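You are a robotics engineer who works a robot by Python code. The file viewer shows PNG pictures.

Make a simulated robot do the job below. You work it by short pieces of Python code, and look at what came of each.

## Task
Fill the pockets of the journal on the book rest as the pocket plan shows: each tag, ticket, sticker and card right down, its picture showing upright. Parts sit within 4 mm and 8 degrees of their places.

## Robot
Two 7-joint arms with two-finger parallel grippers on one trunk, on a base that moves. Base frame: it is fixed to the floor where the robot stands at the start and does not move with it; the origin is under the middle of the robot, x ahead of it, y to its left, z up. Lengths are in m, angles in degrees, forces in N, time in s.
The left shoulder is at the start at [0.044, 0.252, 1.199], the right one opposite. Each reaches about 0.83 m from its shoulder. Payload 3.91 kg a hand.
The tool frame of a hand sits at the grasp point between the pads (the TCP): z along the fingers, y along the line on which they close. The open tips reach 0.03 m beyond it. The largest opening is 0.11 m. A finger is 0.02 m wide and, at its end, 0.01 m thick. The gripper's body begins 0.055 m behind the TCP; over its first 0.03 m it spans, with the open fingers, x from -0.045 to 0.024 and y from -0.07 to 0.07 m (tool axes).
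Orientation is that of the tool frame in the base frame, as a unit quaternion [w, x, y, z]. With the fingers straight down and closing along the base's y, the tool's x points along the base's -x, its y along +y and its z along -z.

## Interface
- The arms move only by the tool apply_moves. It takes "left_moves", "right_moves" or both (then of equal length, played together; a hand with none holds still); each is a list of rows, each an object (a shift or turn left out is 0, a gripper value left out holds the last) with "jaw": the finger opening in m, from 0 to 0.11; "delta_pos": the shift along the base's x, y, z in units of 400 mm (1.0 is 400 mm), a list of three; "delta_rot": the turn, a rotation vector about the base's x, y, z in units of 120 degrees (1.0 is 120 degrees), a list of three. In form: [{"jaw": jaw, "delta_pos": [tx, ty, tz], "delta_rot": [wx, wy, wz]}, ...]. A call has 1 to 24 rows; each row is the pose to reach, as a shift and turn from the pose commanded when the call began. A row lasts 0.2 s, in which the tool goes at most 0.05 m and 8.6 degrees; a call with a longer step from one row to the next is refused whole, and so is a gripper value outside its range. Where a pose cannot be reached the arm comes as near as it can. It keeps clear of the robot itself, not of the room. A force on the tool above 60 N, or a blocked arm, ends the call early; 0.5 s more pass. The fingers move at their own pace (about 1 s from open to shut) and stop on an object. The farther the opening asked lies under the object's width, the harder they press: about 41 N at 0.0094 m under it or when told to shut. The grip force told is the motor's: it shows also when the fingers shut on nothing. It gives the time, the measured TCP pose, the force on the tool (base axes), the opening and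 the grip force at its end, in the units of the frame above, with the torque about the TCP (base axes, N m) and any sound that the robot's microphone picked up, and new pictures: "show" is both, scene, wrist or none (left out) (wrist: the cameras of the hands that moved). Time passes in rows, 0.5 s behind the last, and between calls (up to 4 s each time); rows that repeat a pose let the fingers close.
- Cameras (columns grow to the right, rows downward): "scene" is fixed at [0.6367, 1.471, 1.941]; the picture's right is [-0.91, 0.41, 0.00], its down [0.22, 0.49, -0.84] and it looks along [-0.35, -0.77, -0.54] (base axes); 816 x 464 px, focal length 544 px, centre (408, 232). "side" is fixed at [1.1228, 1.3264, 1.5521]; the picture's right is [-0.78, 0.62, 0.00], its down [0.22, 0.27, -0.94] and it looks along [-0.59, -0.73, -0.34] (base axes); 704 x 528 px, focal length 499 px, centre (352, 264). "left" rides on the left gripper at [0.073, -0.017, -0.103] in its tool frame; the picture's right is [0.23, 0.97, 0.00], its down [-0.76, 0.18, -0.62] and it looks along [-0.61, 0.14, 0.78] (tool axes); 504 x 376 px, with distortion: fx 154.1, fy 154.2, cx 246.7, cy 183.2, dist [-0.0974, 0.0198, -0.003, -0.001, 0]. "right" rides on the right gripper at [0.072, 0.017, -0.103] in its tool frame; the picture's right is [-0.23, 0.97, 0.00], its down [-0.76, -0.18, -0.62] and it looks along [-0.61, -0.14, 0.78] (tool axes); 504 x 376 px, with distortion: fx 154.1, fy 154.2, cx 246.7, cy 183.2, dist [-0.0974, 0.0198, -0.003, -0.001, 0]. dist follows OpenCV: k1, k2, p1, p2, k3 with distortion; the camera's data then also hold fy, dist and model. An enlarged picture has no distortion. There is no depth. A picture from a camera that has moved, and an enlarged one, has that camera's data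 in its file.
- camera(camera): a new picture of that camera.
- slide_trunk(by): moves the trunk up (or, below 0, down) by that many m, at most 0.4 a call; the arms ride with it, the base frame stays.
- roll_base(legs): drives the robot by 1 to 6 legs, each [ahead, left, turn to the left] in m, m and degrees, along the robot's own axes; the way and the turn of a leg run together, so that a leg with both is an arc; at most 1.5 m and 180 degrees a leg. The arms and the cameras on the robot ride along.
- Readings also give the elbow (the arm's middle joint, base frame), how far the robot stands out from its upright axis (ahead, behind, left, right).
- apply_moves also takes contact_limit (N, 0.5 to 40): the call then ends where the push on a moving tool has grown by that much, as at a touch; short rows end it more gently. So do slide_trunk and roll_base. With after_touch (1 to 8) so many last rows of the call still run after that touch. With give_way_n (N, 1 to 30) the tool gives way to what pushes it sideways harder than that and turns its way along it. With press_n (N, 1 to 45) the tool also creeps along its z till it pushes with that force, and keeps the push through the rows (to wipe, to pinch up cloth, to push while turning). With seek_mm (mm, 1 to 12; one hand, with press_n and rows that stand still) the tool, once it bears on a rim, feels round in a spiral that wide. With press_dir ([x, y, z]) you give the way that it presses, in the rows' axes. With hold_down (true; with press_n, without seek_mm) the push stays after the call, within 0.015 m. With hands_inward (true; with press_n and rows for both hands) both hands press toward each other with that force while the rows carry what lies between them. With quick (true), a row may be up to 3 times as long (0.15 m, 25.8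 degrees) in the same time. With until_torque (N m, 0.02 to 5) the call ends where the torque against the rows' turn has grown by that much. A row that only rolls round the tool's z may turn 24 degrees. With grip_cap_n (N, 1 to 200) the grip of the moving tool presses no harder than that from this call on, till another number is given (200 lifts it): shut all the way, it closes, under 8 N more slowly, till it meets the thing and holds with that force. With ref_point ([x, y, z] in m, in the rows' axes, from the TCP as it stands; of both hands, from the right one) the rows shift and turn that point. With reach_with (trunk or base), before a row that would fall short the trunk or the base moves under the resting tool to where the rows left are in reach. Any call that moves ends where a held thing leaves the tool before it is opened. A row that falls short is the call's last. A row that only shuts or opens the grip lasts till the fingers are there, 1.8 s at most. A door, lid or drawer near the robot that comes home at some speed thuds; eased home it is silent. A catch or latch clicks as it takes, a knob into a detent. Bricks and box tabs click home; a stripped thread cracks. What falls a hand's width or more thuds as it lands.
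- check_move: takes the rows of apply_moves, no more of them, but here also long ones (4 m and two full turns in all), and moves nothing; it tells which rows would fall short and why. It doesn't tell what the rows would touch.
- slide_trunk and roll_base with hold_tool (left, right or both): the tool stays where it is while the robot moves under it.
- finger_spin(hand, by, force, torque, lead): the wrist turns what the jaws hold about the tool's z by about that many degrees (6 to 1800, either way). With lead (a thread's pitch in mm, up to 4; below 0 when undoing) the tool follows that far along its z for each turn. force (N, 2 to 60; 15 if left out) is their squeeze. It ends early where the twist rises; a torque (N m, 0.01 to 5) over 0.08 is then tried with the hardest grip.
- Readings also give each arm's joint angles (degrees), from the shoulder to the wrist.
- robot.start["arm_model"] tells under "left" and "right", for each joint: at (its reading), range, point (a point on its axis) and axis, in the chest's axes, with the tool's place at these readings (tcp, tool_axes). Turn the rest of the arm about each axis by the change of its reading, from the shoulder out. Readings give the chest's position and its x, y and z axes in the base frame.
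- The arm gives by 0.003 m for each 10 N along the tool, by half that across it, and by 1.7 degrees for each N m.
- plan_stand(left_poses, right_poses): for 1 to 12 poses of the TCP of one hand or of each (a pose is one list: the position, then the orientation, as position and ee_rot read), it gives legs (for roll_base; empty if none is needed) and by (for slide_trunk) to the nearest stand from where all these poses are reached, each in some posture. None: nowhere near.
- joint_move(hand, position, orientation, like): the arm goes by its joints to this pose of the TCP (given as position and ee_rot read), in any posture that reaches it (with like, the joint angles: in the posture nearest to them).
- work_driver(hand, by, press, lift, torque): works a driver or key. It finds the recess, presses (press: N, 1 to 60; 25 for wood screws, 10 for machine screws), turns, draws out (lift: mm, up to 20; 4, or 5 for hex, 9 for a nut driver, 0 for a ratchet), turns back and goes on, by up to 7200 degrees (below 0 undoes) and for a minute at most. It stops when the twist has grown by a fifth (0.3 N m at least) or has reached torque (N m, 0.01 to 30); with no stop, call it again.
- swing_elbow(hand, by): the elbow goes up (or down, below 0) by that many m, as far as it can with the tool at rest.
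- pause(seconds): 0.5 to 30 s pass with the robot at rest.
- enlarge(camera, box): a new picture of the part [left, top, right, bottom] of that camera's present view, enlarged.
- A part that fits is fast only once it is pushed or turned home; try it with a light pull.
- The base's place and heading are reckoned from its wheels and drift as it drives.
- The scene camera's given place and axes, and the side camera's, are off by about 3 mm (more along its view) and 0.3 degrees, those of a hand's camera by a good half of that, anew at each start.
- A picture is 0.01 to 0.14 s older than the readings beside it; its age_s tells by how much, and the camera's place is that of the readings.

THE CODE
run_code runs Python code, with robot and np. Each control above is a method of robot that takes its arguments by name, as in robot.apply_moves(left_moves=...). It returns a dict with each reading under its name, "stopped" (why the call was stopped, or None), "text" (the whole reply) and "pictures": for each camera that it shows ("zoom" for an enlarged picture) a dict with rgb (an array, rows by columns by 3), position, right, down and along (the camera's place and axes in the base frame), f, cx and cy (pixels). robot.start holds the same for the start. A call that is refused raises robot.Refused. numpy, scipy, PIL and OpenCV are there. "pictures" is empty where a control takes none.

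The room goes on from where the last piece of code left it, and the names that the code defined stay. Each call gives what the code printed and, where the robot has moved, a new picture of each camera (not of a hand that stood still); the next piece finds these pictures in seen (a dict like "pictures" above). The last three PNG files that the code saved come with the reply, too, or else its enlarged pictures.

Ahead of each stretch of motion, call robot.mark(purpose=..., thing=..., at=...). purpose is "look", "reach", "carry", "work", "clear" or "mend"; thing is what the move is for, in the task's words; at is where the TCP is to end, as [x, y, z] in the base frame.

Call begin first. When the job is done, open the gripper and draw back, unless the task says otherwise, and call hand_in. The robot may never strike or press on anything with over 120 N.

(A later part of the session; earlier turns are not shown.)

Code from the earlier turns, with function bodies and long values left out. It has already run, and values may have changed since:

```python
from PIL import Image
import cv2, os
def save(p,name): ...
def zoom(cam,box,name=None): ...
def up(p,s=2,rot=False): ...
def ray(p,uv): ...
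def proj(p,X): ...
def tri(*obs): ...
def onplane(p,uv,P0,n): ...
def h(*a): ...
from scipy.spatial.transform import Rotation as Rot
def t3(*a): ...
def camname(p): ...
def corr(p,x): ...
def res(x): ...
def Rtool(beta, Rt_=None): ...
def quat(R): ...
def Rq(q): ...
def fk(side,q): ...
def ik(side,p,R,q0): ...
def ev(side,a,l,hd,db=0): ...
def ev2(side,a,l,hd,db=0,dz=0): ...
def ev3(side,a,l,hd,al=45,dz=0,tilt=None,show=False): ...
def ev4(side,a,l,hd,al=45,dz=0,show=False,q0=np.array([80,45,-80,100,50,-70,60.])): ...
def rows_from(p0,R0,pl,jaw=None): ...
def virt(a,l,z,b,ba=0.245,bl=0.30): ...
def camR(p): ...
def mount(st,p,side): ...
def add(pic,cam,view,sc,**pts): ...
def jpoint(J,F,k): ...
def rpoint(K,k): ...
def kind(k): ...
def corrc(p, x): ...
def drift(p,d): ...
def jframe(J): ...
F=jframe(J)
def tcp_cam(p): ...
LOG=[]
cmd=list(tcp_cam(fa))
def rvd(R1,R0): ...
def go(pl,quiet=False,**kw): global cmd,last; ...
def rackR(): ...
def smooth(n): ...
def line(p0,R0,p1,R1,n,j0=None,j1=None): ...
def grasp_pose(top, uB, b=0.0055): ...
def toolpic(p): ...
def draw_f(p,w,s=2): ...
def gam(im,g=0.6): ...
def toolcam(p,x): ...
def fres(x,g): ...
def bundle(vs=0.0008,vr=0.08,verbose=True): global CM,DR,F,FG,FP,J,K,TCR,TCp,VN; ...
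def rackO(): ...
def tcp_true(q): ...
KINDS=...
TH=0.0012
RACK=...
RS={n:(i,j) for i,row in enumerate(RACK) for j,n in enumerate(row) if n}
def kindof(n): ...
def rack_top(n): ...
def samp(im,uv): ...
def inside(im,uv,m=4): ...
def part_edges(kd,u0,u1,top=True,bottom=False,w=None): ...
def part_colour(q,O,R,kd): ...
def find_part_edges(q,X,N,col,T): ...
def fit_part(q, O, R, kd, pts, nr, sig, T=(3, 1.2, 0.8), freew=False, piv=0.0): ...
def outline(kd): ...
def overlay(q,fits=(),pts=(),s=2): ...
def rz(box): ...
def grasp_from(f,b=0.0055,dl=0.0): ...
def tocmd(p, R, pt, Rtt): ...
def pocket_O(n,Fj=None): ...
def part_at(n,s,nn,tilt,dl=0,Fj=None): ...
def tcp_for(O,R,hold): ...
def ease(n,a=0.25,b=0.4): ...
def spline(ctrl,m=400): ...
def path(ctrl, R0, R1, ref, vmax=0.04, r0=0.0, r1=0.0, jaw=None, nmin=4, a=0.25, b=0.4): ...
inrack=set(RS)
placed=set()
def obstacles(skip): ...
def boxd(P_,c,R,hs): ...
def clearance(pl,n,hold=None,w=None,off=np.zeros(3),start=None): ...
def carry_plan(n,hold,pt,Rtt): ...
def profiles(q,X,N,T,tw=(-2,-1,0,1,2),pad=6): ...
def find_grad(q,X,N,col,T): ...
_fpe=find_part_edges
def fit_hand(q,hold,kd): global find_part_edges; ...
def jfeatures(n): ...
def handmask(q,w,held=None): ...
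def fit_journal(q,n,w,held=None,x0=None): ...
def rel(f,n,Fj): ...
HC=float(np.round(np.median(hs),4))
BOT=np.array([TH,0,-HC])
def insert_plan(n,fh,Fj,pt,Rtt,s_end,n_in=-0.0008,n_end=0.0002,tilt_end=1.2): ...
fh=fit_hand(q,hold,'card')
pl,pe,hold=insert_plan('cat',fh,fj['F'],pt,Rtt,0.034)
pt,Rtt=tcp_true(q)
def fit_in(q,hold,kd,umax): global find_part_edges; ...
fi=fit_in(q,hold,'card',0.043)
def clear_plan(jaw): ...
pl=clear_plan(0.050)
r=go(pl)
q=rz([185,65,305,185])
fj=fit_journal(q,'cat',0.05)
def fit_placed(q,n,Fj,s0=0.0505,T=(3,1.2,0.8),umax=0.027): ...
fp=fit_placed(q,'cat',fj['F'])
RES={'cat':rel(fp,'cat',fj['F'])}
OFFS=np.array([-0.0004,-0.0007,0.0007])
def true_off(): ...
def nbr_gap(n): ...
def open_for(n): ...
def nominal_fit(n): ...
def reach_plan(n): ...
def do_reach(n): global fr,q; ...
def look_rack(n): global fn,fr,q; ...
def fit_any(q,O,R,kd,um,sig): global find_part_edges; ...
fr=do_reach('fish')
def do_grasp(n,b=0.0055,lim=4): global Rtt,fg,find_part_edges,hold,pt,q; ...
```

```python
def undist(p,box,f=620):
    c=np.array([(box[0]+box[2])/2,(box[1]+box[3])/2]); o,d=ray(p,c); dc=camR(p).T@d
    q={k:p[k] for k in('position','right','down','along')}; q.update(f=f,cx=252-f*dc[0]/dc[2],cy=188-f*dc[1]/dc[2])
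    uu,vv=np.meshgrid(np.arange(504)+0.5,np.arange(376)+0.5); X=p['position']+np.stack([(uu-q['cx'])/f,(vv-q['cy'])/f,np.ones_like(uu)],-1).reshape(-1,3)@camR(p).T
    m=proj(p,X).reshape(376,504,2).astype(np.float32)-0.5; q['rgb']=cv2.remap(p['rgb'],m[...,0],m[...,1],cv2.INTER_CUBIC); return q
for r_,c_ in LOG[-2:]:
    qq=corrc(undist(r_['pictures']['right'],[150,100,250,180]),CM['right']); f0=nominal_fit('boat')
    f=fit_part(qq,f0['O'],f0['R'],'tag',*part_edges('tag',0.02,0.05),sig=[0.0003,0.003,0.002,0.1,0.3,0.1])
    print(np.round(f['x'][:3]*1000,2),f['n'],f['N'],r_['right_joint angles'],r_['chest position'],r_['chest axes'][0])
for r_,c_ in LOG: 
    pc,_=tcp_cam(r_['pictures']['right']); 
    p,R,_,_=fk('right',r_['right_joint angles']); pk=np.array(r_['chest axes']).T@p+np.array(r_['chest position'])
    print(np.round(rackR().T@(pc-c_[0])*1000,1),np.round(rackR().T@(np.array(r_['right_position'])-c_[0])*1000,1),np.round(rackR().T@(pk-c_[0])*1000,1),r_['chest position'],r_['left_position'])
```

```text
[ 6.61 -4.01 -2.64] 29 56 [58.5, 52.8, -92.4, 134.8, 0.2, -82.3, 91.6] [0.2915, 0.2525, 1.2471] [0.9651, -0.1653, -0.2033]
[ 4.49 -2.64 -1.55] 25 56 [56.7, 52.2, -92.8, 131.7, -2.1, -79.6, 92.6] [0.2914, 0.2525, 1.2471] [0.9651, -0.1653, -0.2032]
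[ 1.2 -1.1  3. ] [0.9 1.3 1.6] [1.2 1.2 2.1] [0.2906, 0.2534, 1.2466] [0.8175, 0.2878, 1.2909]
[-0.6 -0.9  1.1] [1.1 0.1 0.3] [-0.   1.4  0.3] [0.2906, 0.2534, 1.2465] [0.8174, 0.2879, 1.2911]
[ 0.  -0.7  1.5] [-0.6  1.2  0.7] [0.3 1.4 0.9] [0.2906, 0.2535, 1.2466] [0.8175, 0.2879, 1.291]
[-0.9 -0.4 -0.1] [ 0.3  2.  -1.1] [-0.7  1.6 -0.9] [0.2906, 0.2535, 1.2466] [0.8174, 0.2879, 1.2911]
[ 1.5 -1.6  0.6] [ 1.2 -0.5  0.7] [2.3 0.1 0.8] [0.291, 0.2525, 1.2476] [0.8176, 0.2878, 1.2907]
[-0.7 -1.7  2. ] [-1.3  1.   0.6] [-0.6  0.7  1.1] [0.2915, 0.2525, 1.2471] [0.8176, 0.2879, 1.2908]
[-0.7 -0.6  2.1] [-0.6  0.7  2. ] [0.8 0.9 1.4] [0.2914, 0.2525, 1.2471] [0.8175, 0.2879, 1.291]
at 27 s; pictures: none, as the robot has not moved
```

```python
def cam_at(p,pos,R):
    q=dict(p); q['position']=pos+R@TCp; q['right'],q['down'],q['along']=(R@TCR).T; return q
def rectify(q,O,R,ys,us):
    Y,U=np.meshgrid(ys,us); X=O+np.stack([0*Y,Y,-U],-1).reshape(-1,3)@R.T
    m=proj(q,X).reshape(len(us),len(ys),2).astype(np.float32)-0.5; return cv2.remap(q['rgb'],m[...,0],m[...,1],cv2.INTER_CUBIC)
for nm in('boat','flower'):
  f0=nominal_fit(nm)
  for mode in('cmd','cam'):
    ims=[]
    for r_,c_ in LOG[-2:]:
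        p=r_['pictures']['right']; qq=cam_at(p,c_[0]+rackR()@np.array([-0.0005,-0.0008,0.002]),c_[1]) if mode=='cmd' else corrc(p,CM['right'])
        ims.append(cv2.cvtColor(rectify(qq,f0['O'],f0['R'],np.arange(0.02,-0.015,-0.0002),np.arange(0.008,0.045,0.0002)),cv2.COLOR_RGB2GRAY).astype(np.float32))
    cc,Wm=cv2.findTransformECC(ims[0],ims[1],np.eye(2,3,dtype=np.float32),cv2.MOTION_TRANSLATION,(3,100,1e-6),None,5); print(nm,mode,round(cc,3),'shift right,down mm',Wm[:,2]*0.2)
```

```text
boat cmd 0.993 shift right,down mm [0.8459 0.3351]
boat cam 0.991 shift right,down mm [-0.3798  0.4696]
flower cmd 0.998 shift right,down mm [ 1.1786 -0.0156]
flower cam 0.998 shift right,down mm [0.0082 0.3864]
at 27 s; pictures: none, as the robot has not moved
```

```python
def carry_plan(n,hold,pt,Rtt):
    O,R=part_at(n,0.0015,0.005,2.5); p1,R1=tcp_for(O,R,hold); c1=p1-rackR()@OFFS; cR1=R1@Rtt.T@cmd[1]
    ref=hold[0]+hold[1]@BOT; A=cmd[0]+cmd[1]@ref; B=c1+cR1@ref; Z=np.array([0,0,1.])
    zc=0.892-A[2]; d=B-A; dh=d-d[2]*Z
    ctrl=[A,A+0.025*Z,A+0.055*Z,A+(zc+0.008)*Z+0.06*dh,A+max(zc+0.008,0.6*d[2]+0.03)*Z+0.45*dh,B+0.045*F['rn']+0.004*Z,B+0.015*F['rn']+0.002*Z,B]
    return path(ctrl,cmd[1],cR1,ref,r0=0.03,r1=0.02,a=0.3,b=0.45,vmax=0.042),p1
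def look_pocket(n):
    global q,fh,fj,pt,Rtt
    kd=kindof(n); q=rz([185,65,305,185]); pt,Rtt=tcp_true(q); fh=fit_hand(q,hold,kd); fj=fit_journal(q,n,KINDS[kd]['w'],fh); r0=rel(fh,n,fj['F'])
    print('in hand',np.round(fh['x'][:3]*1000,2),np.round(np.degrees(fh['x'][3:6]),2),fh['n'],'/',fh['N'],'| journal',np.round(np.array([F['rd'],F['L'],F['rn']])@fj['x'][:3]*1000,2),fj['n'],'/',fj['N'],'|',r0,'true-cmd',np.round(rackR().T@(pt-cmd[0])*1000,2))
    return fh['n']>0.7*fh['N'] and min(fj['n'])>=12 and np.abs(fj['x'][:3]).max()<0.0025 and abs(r0['l'])<2.5 and 2<r0['n']<8 and abs(r0['tilt']-2.5)<1.5
def do_carry(n):
    pl,p1=carry_plan(n,hold,pt,Rtt); w=KINDS[kindof(n)]['w']; cl=clearance(pl,n,hold,w-0.001,off=pt-cmd[0]); print('carry rows',len(pl),'fingers',cl[0],'part',cl[1])
    assert cl[1].min()>=3 and cl[1][5:-4].min()>=9 and cl[0][4:].min()>=5
    t=robot.check_move(right_moves=rows_from(cmd[0],cmd[1],pl))['text']; assert 'every row' in t,t
    robot.mark(purpose='carry',thing=n+' '+kindof(n),at=[float(v) for v in p1])
    r=go(pl); inrack.discard(n)
    return look_pocket(n) and r['stopped'] is None
print(do_carry('fish'))
Image.fromarray(overlay(q,[fh,fj],[],2)).save('a.png')
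```

```text
carry rows 16 fingers [ 8  8  8 17 45 75 84 96 99 88 63 40 23 14 10  9] part [17 17 17 17 20 33 39 50 99 79 55 35 20 10  6  6]
t 30.6 cam-cmd [-0.9 -0.5  1.2] [ 0.17  0.01 -0.  ] read-cmd [-0.7  0.  -0.2] F [-0.8  1.4  0.6] w 0.0312 g 16.0 []
in hand [ 0.39  0.01 -0.07] [ 0.06  1.1  -0.06] 80 / 80 | journal [ 0.41  0.17 -0.32] [96, 36] / 132 | {'s': 0.88, 'n': 6.71, 'l': 0.19, 'tilt': 1.27, 'roll': 0.06, 'yaw': 0.1} true-cmd [-0.87 -0.45  1.21]
True
at 31 s; pictures: scene, right, side, a.png
```

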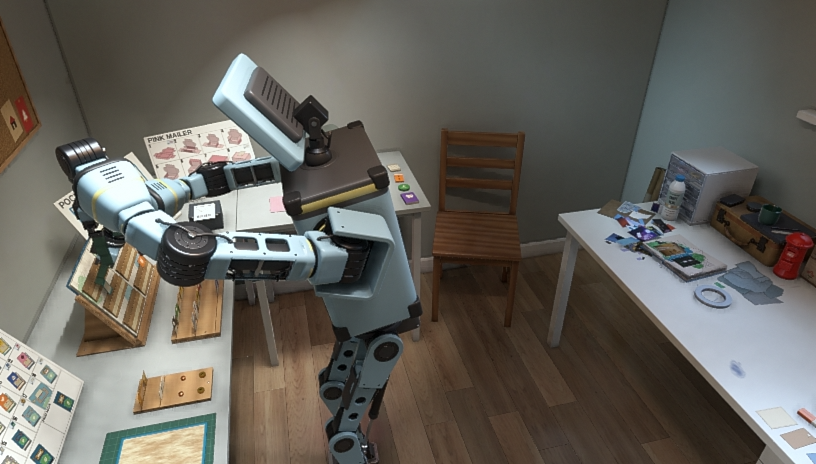

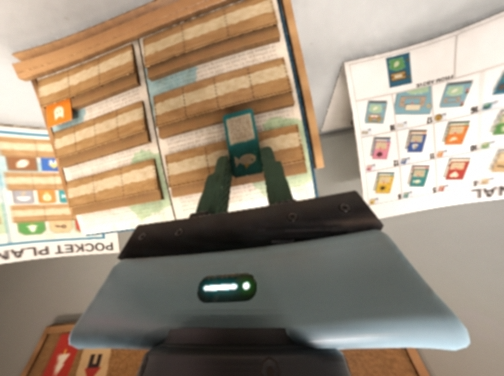

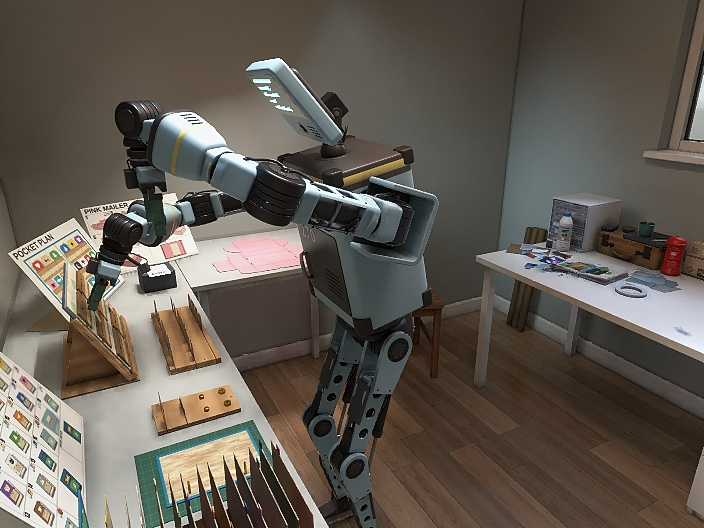

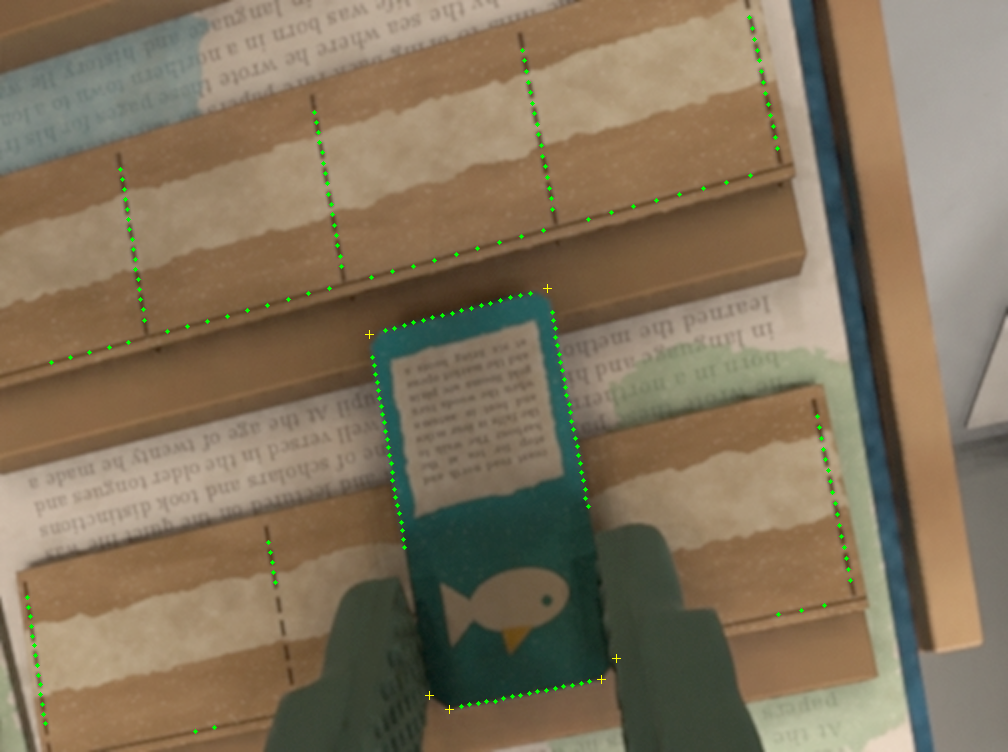

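```python
def obstacles(skip):
    pts=[]
    def face(O,R,kd,um):
        w=KINDS[kd]['w']/2; c=KINDS[kd]['ch']
        return [O+R@np.array([TH/2,y,-max(u,c-(w-abs(y)))]) for y in np.linspace(-w,w,int(w*1500)) for u in np.arange(0,um,0.002)]
    for n in inrack-{skip}:
        f=nominal_fit(n); pts+=face(f['O'],f['R'],f['kd'],0.054)
    for n in placed-{skip}:
        pts+=face(*part_at(n,0.0494,0.0003,0,RES[n]['l']/1000),kindof(n),0.03)
    ls=np.arange(-0.168,0.169,0.003)
    for i in range(3):
        O=F['O']+i*J['pitch']*F['pd']
        for s_,n_ in[(x,0) for x in np.arange(0,0.013,0.003)]+[(x,0.004) for x in np.arange(0.0125,0.053,0.003)]: pts+=list(O+s_*F['rd']+n_*F['rn']+ls[:,None]*F['L'])
    for u in np.arange(-0.034,0.2,0.003): pts+=list(F['O']+u*F['pd']-J['pn']*F['pn']+ls[:,None]*F['L'])
    return np.array(pts)
def fingers_d(Ob,p,R,w):
    return min(boxd(Ob,p+R@np.array([0,sg*(w/2+0.005),0]),R,np.array([0.01,0.005,0.03])) for sg in(1,-1))
def choose_end(n):
    kd=kindof(n); w=KINDS[kd]['w']; hd=(Rtt.T@(fh['O']-pt),Rtt.T@fh['R']); Ob=obstacles(n); out=[]
    for s in np.arange(0.036,0.0235,-0.001):
        p,R=tcp_for(*part_at(n,s,0.0003,1.5),hd); d=min(fingers_d(Ob,p,R,w-0.001),fingers_d(Ob,p,R,w+0.0035)); out.append((s,d))
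        if d>=0.0024: return s,d
    return max(out,key=lambda o:round(o[1],4))
def do_insert(n):
    global hold
    s_end,d=choose_end(n); pl,pe,hold=insert_plan(n,fh,fj['F'],pt,Rtt,s_end,n_in=-0.0011,n_end=0.0001,tilt_end=1.5)
    w=KINDS[kindof(n)]['w']; print('s_end',round(s_end*1000),'finger clearance',round(d*1000,1),clearance(pl,n,None,w-0.001,off=pt-cmd[0]-fj['x'][:3])[0])
    robot.mark(purpose='carry',thing=n+' '+kindof(n),at=[float(v) for v in pe])
    r=go(pl,contact_limit=5)
    return check_in(n,s_end) and r['stopped'] is None
def check_in(n,s_end):
    global q,fi,fj,pt,Rtt
    kd=kindof(n); q=rz([185,75,305,195]); pt,Rtt=tcp_true(q); um=HC-s_end+0.010
    fi=fit_in(q,hold,kd,um); fj=fit_journal(q,n,KINDS[kd]['w'],fi); r0=rel(fi,n,fj['F'])
    # is the lower end really behind the pocket's front? there the picture must show the pocket, not the part's label
    s_=np.arange(0.0145,0.0225,0.001); g=np.array([pocket_O(n,fj['F'])+y*F['L']+a*F['rd']+J['sn']*F['rn'] for a in s_ for y in np.linspace(-0.012,0.012,13)])
    c=np.median(samp(q['rgb'].astype(float),proj(q,g)),0); c=c/c.sum()
    print('in pocket',np.round(fi['x'][:3]*1000,2),np.round(np.degrees(fi['x'][3:6]),2),fi['n'],'/',fi['N'],r0,'front colour',np.round(c,2),'true-cmd',np.round(rackR().T@(pt-cmd[0])*1000,2))
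    return abs(r0['s']-s_end*1000)<3 and abs(r0['l'])<2 and np.abs(c-np.array([0.45,0.33,0.22])).max()<0.04
def do_clear(n):
    global q,fp,fj
    kd=kindof(n); pl=clear_plan(KINDS[kd]['w']+0.0035)
    robot.mark(purpose='clear',thing=n+' '+kd,at=[float(v) for v in pl[-1][0]])
    go(pl); placed.add(n); return check_placed(n)
def check_placed(n):
    global q,fp,fj
    kd=kindof(n); q=rz([185,65,305,185]); fj=fit_journal(q,n,KINDS[kd]['w']+0.004)
    O,R=part_at(n,0.0494,0.0002,0,0,fj['F']); fp=fit_any(q,O,R,kd,0.028,[0.0002,0.002,0.003,1.5,0.2,0.2]); RES[n]=rel(fp,n,fj['F'])
    print('PLACED',n,RES[n],fp['n'],'/',fp['N'])
    return abs(RES[n]['s']-49.5)<1.5 and abs(RES[n]['l'])<2.5 and abs(RES[n]['roll'])<2 and fp['n']>0.65*fp['N']
ok=do_insert('fish'); print(ok); Image.fromarray(overlay(q,[fi,fj],[],2)).save('a.png')
if ok: print(do_clear('fish')); Image.fromarray(overlay(q,[fp,fj],[],2)).save('b.png')
```

```text
s_end 36 finger clearance 3.4 [9 6 3 3 3 3 3 3 3 3]
t 33.0 cam-cmd [ 1.3 -0.7  1.2] [ 0.09 -0.3  -0.04] read-cmd [0.7 0.2 2.8] F [ 0.3  0.5 -0.1] w 0.0312 g 16.6 []
in pocket [-1.63  0.12  0.38] [-0.02  1.15 -0.1 ] 36 / 36 {'s': 34.28, 'n': 1.43, 'l': 0.4, 'tilt': 0.7, 'roll': -0.1, 'yaw': -0.08} front colour [0.47 0.33 0.2 ] true-cmd [ 1.3  -0.66  1.21]
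True
t 34.6 cam-cmd [ 1.  -1.4  1.9] [ 0.08 -0.31  0.05] read-cmd [-0.4 -0.3  0.1] F [ 0.6  0.9 -0.1] w 0.0348 g 0.0 []
PLACED fish {'s': 49.56, 'n': 0.02, 'l': 0.25, 'tilt': 0.02, 'roll': 0.1, 'yaw': 0.03} 48 / 48
True
at 35 s; pictures: scene, right, side, a.png, b.png
```

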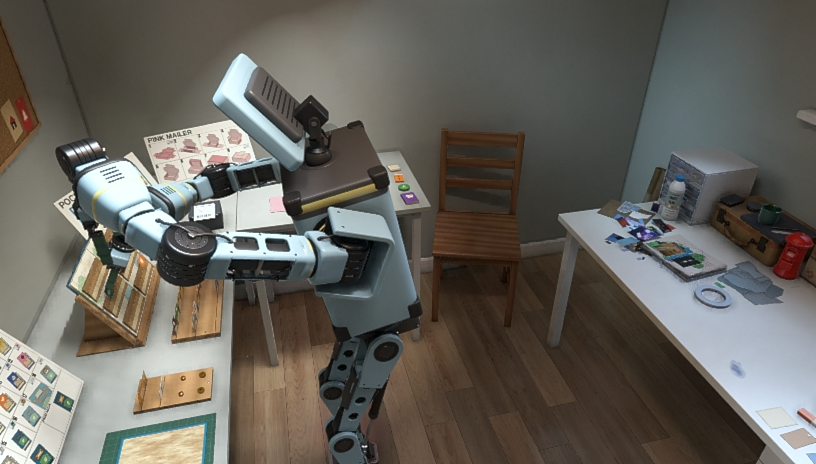

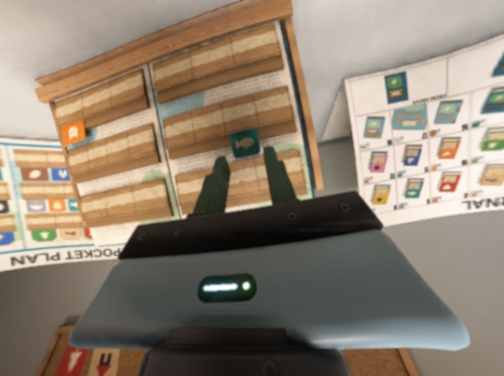

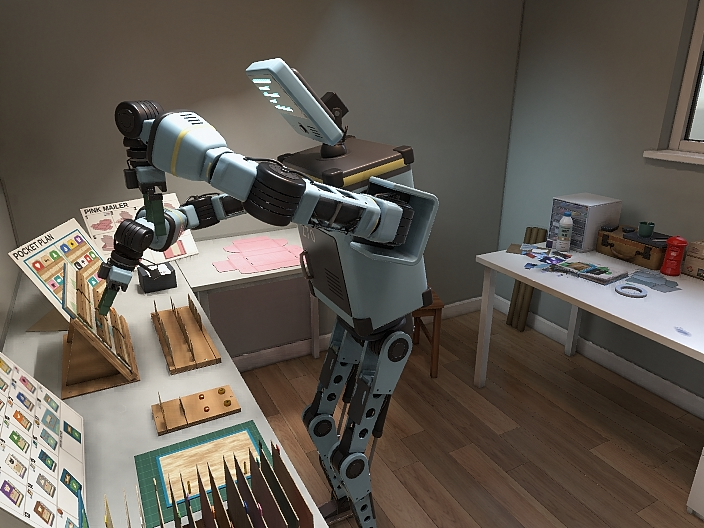

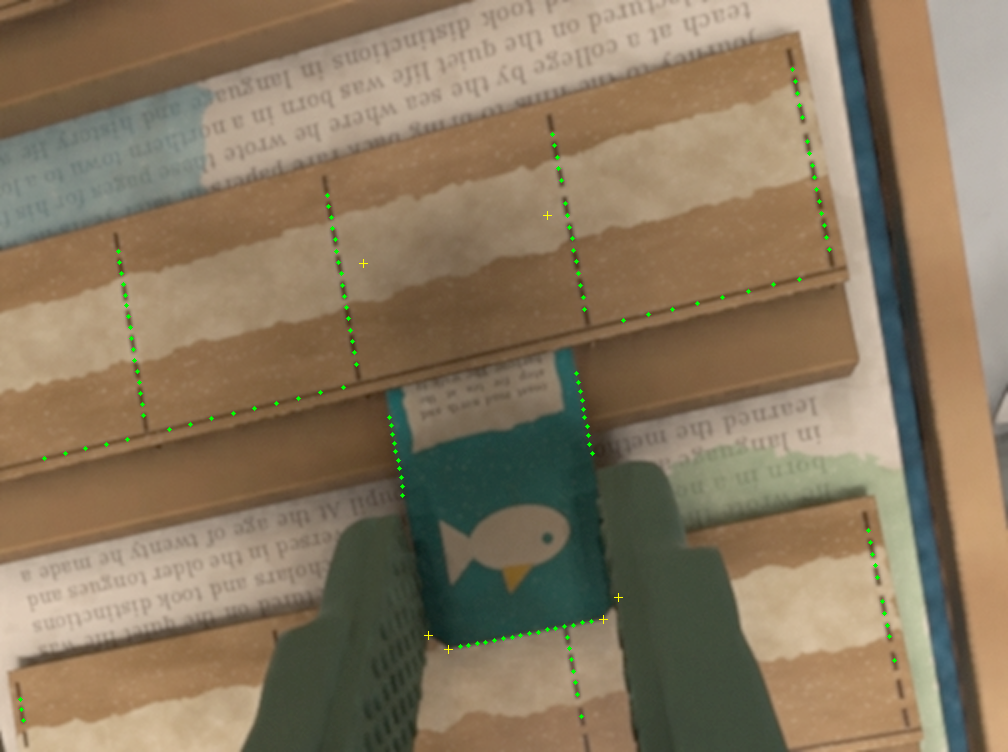

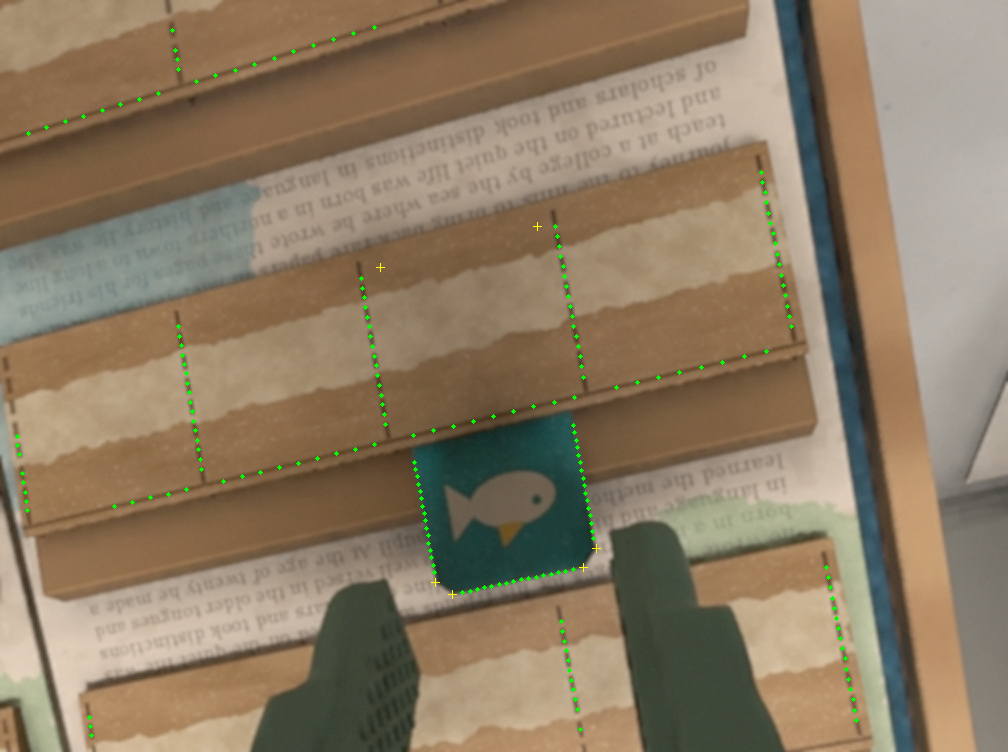

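```python
OFFS=np.array([0.0,-0.0008,0.0013])
def tocmd(p,R,pt,Rtt):
    Rk=rackR(); now=Rk.T@(pt-cmd[0]); off=0.55*now+0.45*OFFS
    return p-Rk@off,R@Rtt.T@cmd[1]
def open_for(n):
    w=KINDS[kindof(n)]['w']; g=min(v[0] for v in nbr_gap(n).values())
    if g<0.013: return w+0.0035,0.0012
    return w+0.007,0.0
def gap_report(n):
    m=nbr_gap(n)[-1][1]; f0=nominal_fit(m); pt,Rtt=tcp_true(q)
    qq=rz([150,92,260,182]); O=f0['O']+(fr['O']-nominal_fit(n)['O'])
    fn=fit_any(qq,O,f0['R'],f0['kd'],0.05 if not any(RS[k][0]<RS[n][0] for k in inrack) else 0.03,[0.0007,0.002,0.001,0.3,1,0.3])
    l=rackR()[:,1]; own=(fr['O']-pt)@l-KINDS[fr['kd']]['w']/2; nb=(fn['O']-pt)@l+KINDS[fn['kd']]['w']/2; w=last['right_width']
    print('neighbour',m,fn['n'],'/',fn['N'],'own edge',round(own*1000,2),'neighbour edge',round(nb*1000,2),'gap',round((own-nb)*1000,2),'finger',round(-w/2*1000,2),round((-w/2-0.01)*1000,2))
    return qq,fn,own-nb
fr=do_reach('boat'); qq,fn,gap=gap_report('boat'); print(last['right_joint angles'])
Image.fromarray(overlay(q,[fr],[],2)).save('a.png'); Image.fromarray(overlay(qq,[fn],[],2)).save('b.png')
```

```text
reach rows 12 clear [25 30 47 74 73 61 47 43 21  9  4  3]
t 37.3 cam-cmd [0.5 0.4 2.3] [-0.07  0.12 -0.17] read-cmd [1.  1.5 1.6] F [-0.1 -0.1 -0.2] w 0.0481 g 0.0 []
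boat fit [0.14 0.26 0.63] [ 0.1  -0.06 -0.14] 70 / 70 to go [ -0.36  -2.07 -24.62] true-cmd [0.5  0.36 2.25]
neighbour flower 73 / 80 own edge -24.6 neighbour edge -34.79 gap 10.19 finger -24.05 -34.05
[54.5, 63.4, -88.1, 135.6, -0.1, -72.7, 89.4]
at 37 s; pictures: scene, right, side, a.png, b.png
```

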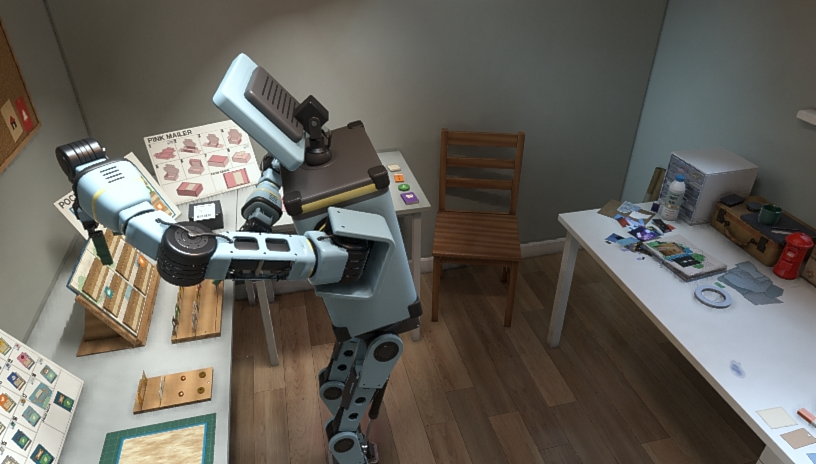

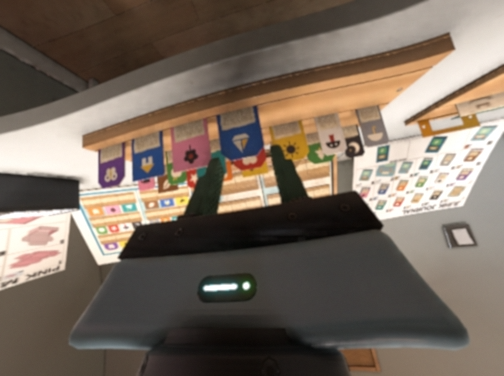

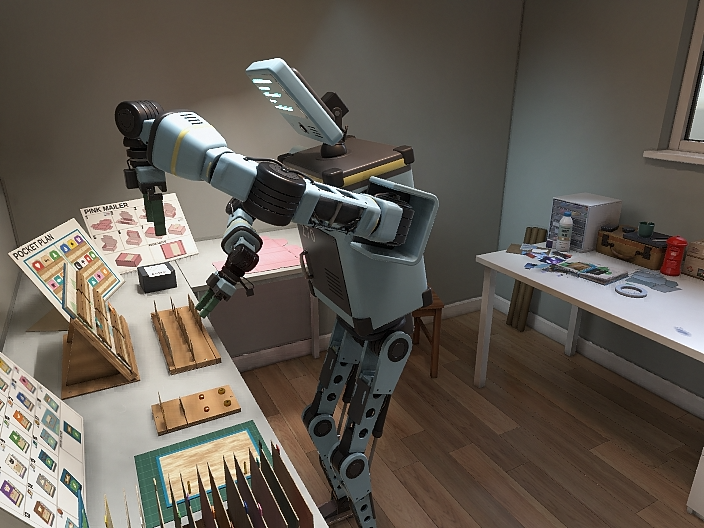

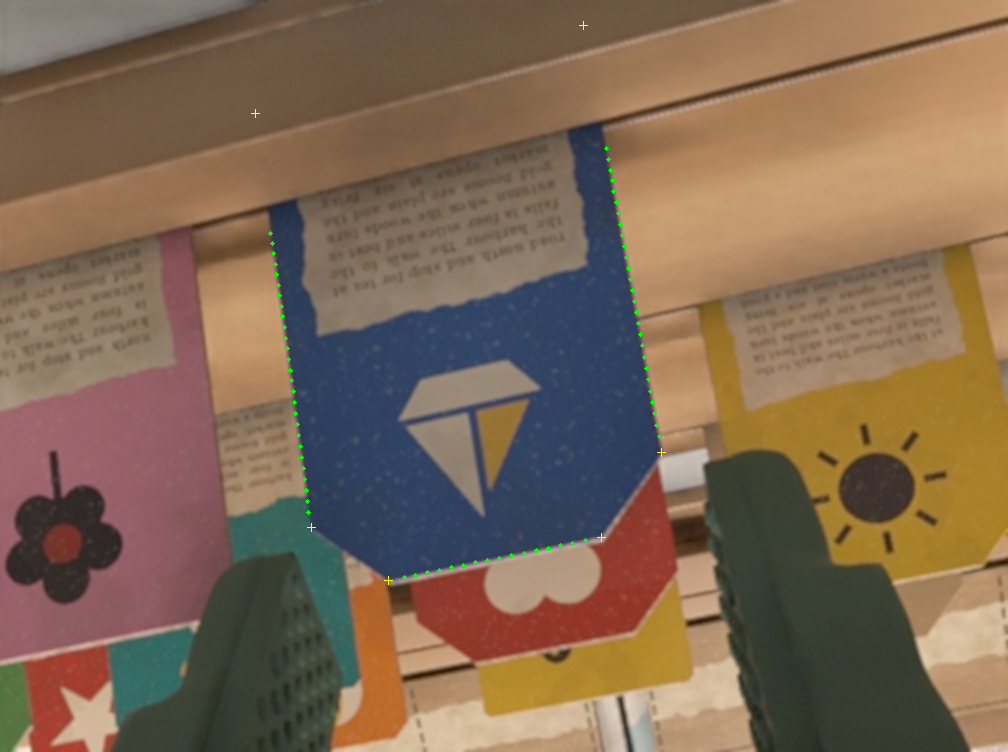

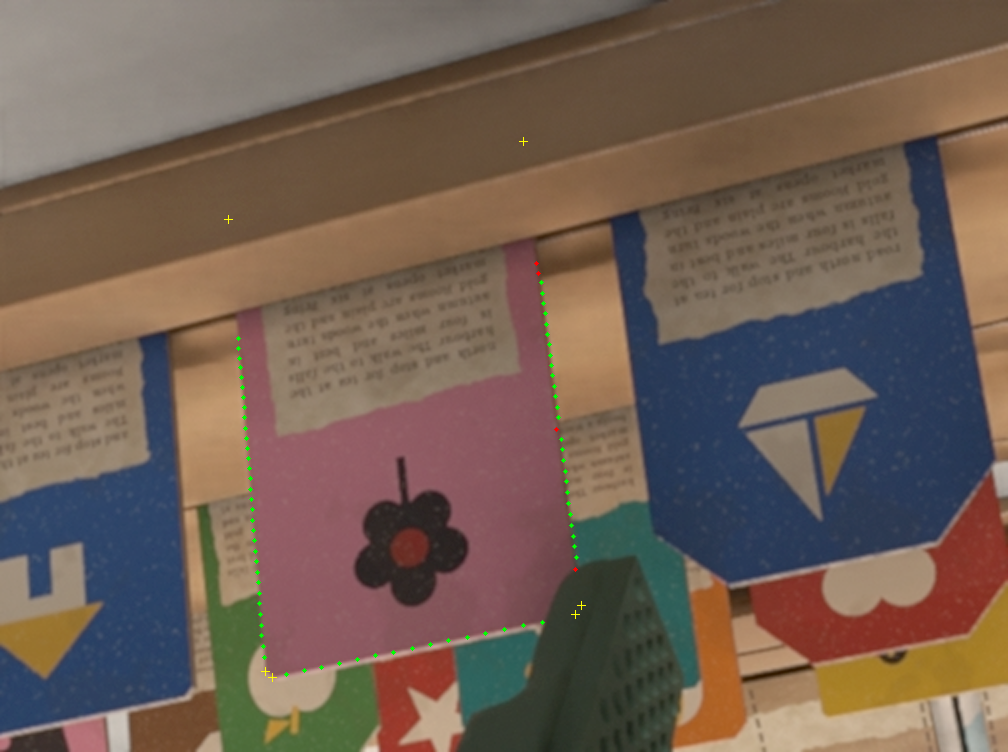

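```python
def do_grasp(n,b=0.0052,lim=3,dl=None):
    global q,hold,fg,pt,Rtt
    pt,Rtt=tcp_true(q); jaw,dl0=open_for(n); kd=kindof(n); Rk=rackR()
    if dl is None: dl=0.0002+((last['right_width']-KINDS[kd]['w'])/2-(0.0003 if kd=='tag' else 0.0005) if dl0 else 0)
    gp,gR=grasp_from(fr,b=b,dl=dl)
    now=Rk.T@(pt-cmd[0]); wgt=np.array([0.5,0.2,0.4]); off=wgt*now+(1-wgt)*np.array([-0.0003,-0.0007,0.0014])
    c1=gp-Rk@off; cR1=gR@Rtt.T@cmd[1]; d=c1-cmd[0]; Z=np.array([0,0,1.]); dh=d-d[2]*Z
    m=max(4,int(np.ceil(abs(d[2])/0.0048))+1); zs=np.linspace(0.06,1,m)
    pl=[(cmd[0]+dh+z*d[2]*Z,cR1,jaw) for z in zs]+[(c1,cR1,KINDS[kd]['w']-0.005)]
    robot.mark(purpose='reach',thing=n+' '+kd,at=[float(v) for v in gp])
    r=go(pl,contact_limit=lim)
    q=rz([195,105,295,195]); pt,Rtt=tcp_true(q)
    if r['stopped']: return False
    return look_held(n)
def look_held(n):
    global find_part_edges,fg,hold
    kd=kindof(n); Rk=rackR(); r=last
    um=0.05 if RS[n][0]==0 or not any(RS[m][0]<RS[n][0] for m in inrack) else 0.04
    find_part_edges=find_grad
    try:
        O0=fr['O']+Rtt[:,1]*((pt-fr['O'])@Rtt[:,1]-0.0002)
        fg=fit_part(q,O0,fr['R'],kd,*part_edges(kd,-KINDS[kd]['uB']+0.02,um),sig=[0.001,0.0005,0.001,0.3,1.0,0.5],T=(1.8,1.0,0.6))
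    finally: find_part_edges=_fpe
    hold=(Rtt.T@(fg['O']-pt),Rtt.T@fg['R']); g2,_=grasp_from(fg); sh=Rk.T@(g2-pt)
    print('held: fit',np.round(fg['x'][:3]*1000,2),np.round(np.degrees(fg['x'][3:6]),2),fg['n'],'/',fg['N'],'short by',np.round(sh*1000,2),'true-cmd',np.round(Rk.T@(pt-cmd[0])*1000,2),'part moved sideways',round((fg['O']-fr['O'])@Rk[:,1]*1000,2))
    return abs(r['right_width']-KINDS[kd]['w']+0.001)<0.001 and r['right_gripper_force']>10 and fg['n']>0.7*fg['N'] and np.abs(sh).max()<0.003
ok=do_grasp('boat'); print(ok)
Image.fromarray(overlay(q,[fg] if ok else [],[],2)).save('a.png')
zoom('side',[170,275,240,345],'b.png');
```

```text
t 39.6 cam-cmd [ 0.9 -1.4  2. ] [ 0.18 -0.2   0.15] read-cmd [ 0.9 -0.6  2. ] F [-0.3 -0.6  2.3] w 0.044 g 17.3 []
held: fit [ 1.82  0.04 -0.33] [ 0.47 -0.19 -0.05] 38 / 38 short by [ 1.35  0.09 -0.5 ] true-cmd [ 0.91 -1.38  1.96] part moved sideways 0.53
True
at 40 s; pictures: scene, right, side, a.png, b.png
```

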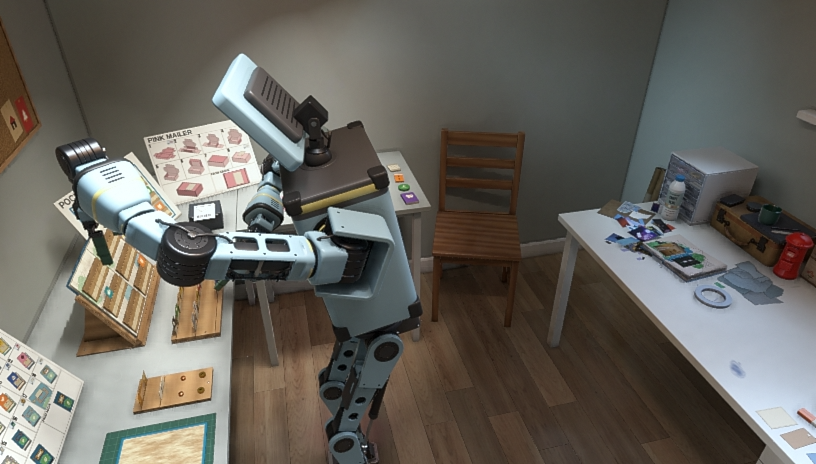

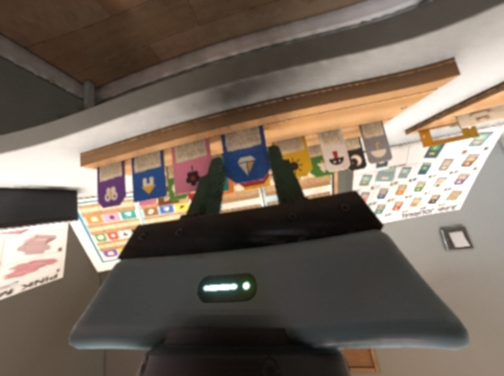

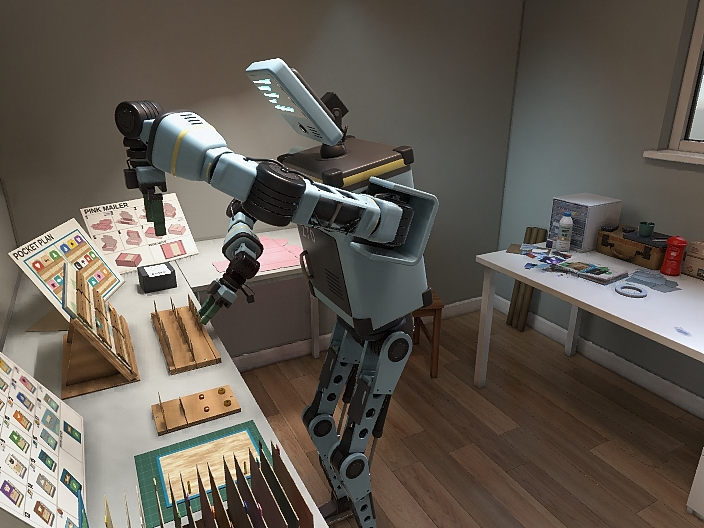

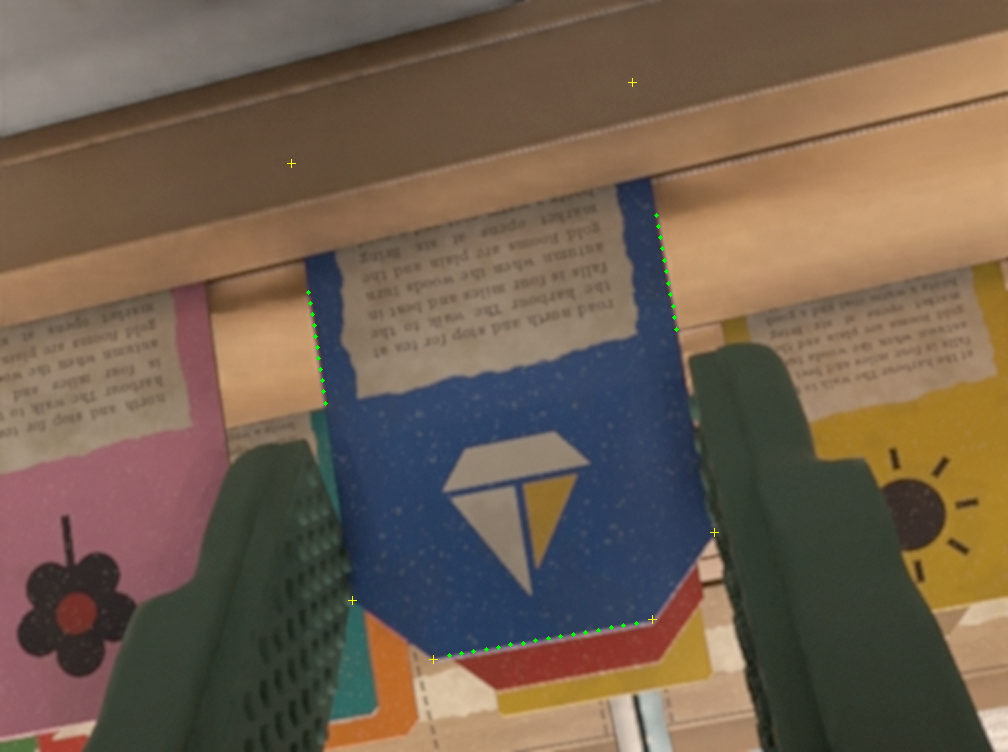

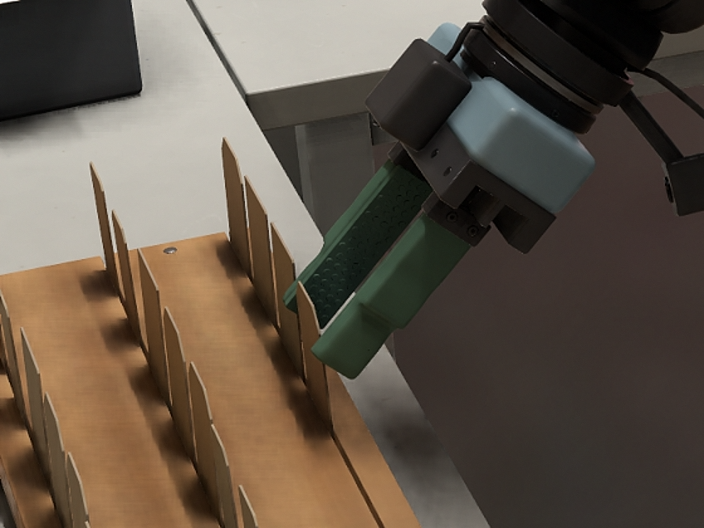

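```python
def carry_plan(n,hold,pt,Rtt):
    O,R=part_at(n,0.0015,0.005,2.5); p1,R1=tcp_for(O,R,hold); c1=p1-rackR()@OFFS; cR1=R1@Rtt.T@cmd[1]
    ref=hold[0]+hold[1]@BOT; A=cmd[0]+cmd[1]@ref; B=c1+cR1@ref; Z=np.array([0,0,1.]); e=rackR()[:,1]*(0.002 if open_for(n)[1] else 0)
    zc=0.892-A[2]; d=B-A; dh=d-d[2]*Z
    ctrl=[A,A+0.025*Z+e,A+0.055*Z+1.5*e,A+(zc+0.008)*Z+0.06*dh+e,A+max(zc+0.008,0.6*d[2]+0.03)*Z+0.45*dh,B+0.045*F['rn']+0.004*Z,B+0.015*F['rn']+0.002*Z,B]
    return path(ctrl,cmd[1],cR1,ref,r0=0.03,r1=0.02,a=0.3,b=0.45,vmax=0.042),p1
ok=do_carry('boat'); print(ok,last['right_joint angles'],last['chest position'])
Image.fromarray(overlay(q,[fh,fj],[],2)).save('a.png')
```

```text
carry rows 18 fingers [ 3  3  3  8 31 62 84 99 99 99 92 75 61 45 34 28 25 25] part [12 12 13 14 16 34 43 99 99 99 91 67 46 29 16  8  5  5]
t 43.4 cam-cmd [ 0.5 -0.4  1.4] [-0.06 -0.2  -0.14] read-cmd [2.  0.5 1.4] F [ 0.1  0.  -0.2] w 0.044 g 16.5 []
in hand [ 0.97 -0.01 -0.21] [ 0.08  2.49 -0.26] 68 / 72 | journal [-0.27 -0.51  0.64] [64, 32] / 96 | {'s': 1.8, 'n': 5.26, 'l': 0.64, 'tilt': 0.05, 'roll': -0.3, 'yaw': -0.71} true-cmd [ 0.47 -0.41  1.39]
False [95.0, 31.9, -72.1, 60.4, 65.7, -76.0, 27.0] [0.2905, 0.2517, 1.2472]
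at 43 s; pictures: scene, right, side, a.png
```

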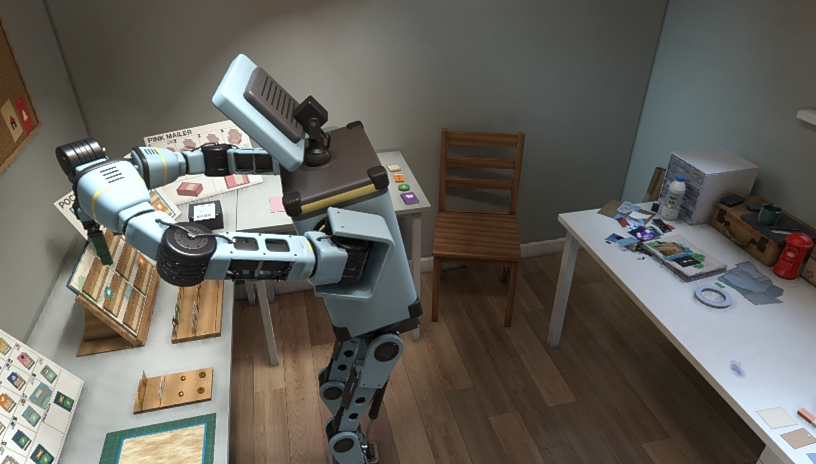

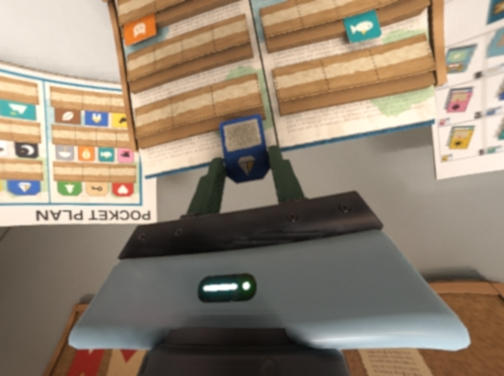

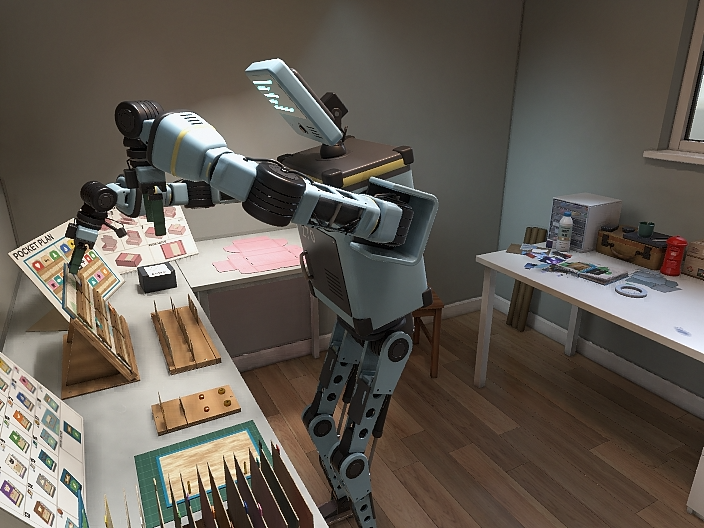

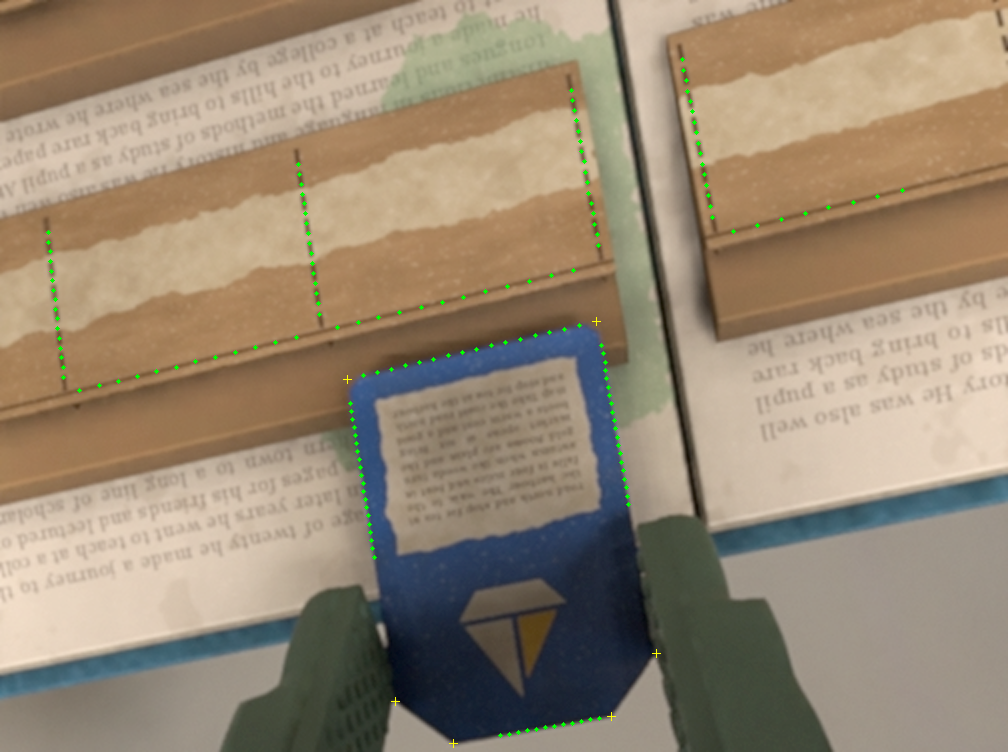

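```python
def look_pocket(n):
    global q,fh,fj,pt,Rtt,hold
    kd=kindof(n); q=rz([185,70,305,192]); pt,Rtt=tcp_true(q); fh=fit_hand(q,hold,kd); x1=fh['x'].copy()
    h2=(Rtt.T@(fh['O']-pt),Rtt.T@fh['R']); fh=fit_hand(q,h2,kd)
    fj=fit_journal(q,n,KINDS[kd]['w'],fh); r0=rel(fh,n,fj['F'])
    print('in hand',np.round((x1+fh['x'])[:3]*1000,2),np.round(np.degrees((x1+fh['x'])[3:6]),2),fh['n'],'/',fh['N'],'| journal',np.round(np.array([F['rd'],F['L'],F['rn']])@fj['x'][:3]*1000,2),fj['n'],'/',fj['N'],'|',r0,'true-cmd',np.round(rackR().T@(pt-cmd[0])*1000,2))
    return fh['n']>0.7*fh['N'] and min(fj['n'])>=12 and np.abs(fj['x'][:3]).max()<0.0025 and abs(r0['l'])<2.5 and 2<r0['n']<8.5 and abs(r0['tilt']-2.5)<3.5
def do_clear(n):
    kd=kindof(n); pl=clear_plan(KINDS[kd]['w']+0.0035)
    robot.mark(purpose='clear',thing=n+' '+kd,at=[float(v) for v in pl[-1][0]])
    go(pl); placed.add(n); return check_placed(n)
ok=look_pocket('boat') and do_insert('boat'); print(ok); Image.fromarray(overlay(q,[fi,fj],[],2)).save('a.png')
if ok: print(do_clear('boat')); Image.fromarray(overlay(q,[fp,fj],[],2)).save('b.png')
```

```text
in hand [ 1.42 -0.02 -0.25] [ 0.05  2.9  -0.4 ] 72 / 72 | journal [-0.3  -0.54  0.66] [63, 32] / 96 | {'s': 1.86, 'n': 5.18, 'l': 0.62, 'tilt': -0.36, 'roll': -0.33, 'yaw': -0.85} true-cmd [ 0.47 -0.41  1.39]
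s_end 36 finger clearance 8.7 [23 21 18 15 12 10 10  9  9  8]
t 45.8 cam-cmd [0.5 1.3 0.9] [-0.28  0.09 -0.09] read-cmd [1.4 2.3 1.5] F [ 1.9 -0.6 -0.3] w 0.044 g 16.0 []
in pocket [-1.38  0.13  0.01] [ 0.04  0.58 -0.12] 30 / 30 {'s': 35.2, 'n': 1.59, 'l': 0.37, 'tilt': 0.48, 'roll': -0.07, 'yaw': -0.18} front colour [0.47 0.33 0.2 ] true-cmd [0.48 1.32 0.88]
True
t 47.1 cam-cmd [-0.4 -1.2  3.3] [-0.24 -0.03 -0.16] read-cmd [-0.2  0.1  1. ] F [-0.7 -0.9  0.5] w 0.048 g 0.0 []
PLACED boat {'s': 49.8, 'n': -0.11, 'l': 0.37, 'tilt': 0.04, 'roll': 0.2, 'yaw': 0.03} 40 / 40
True
at 47 s; pictures: scene, right, side, a.png, b.png
```

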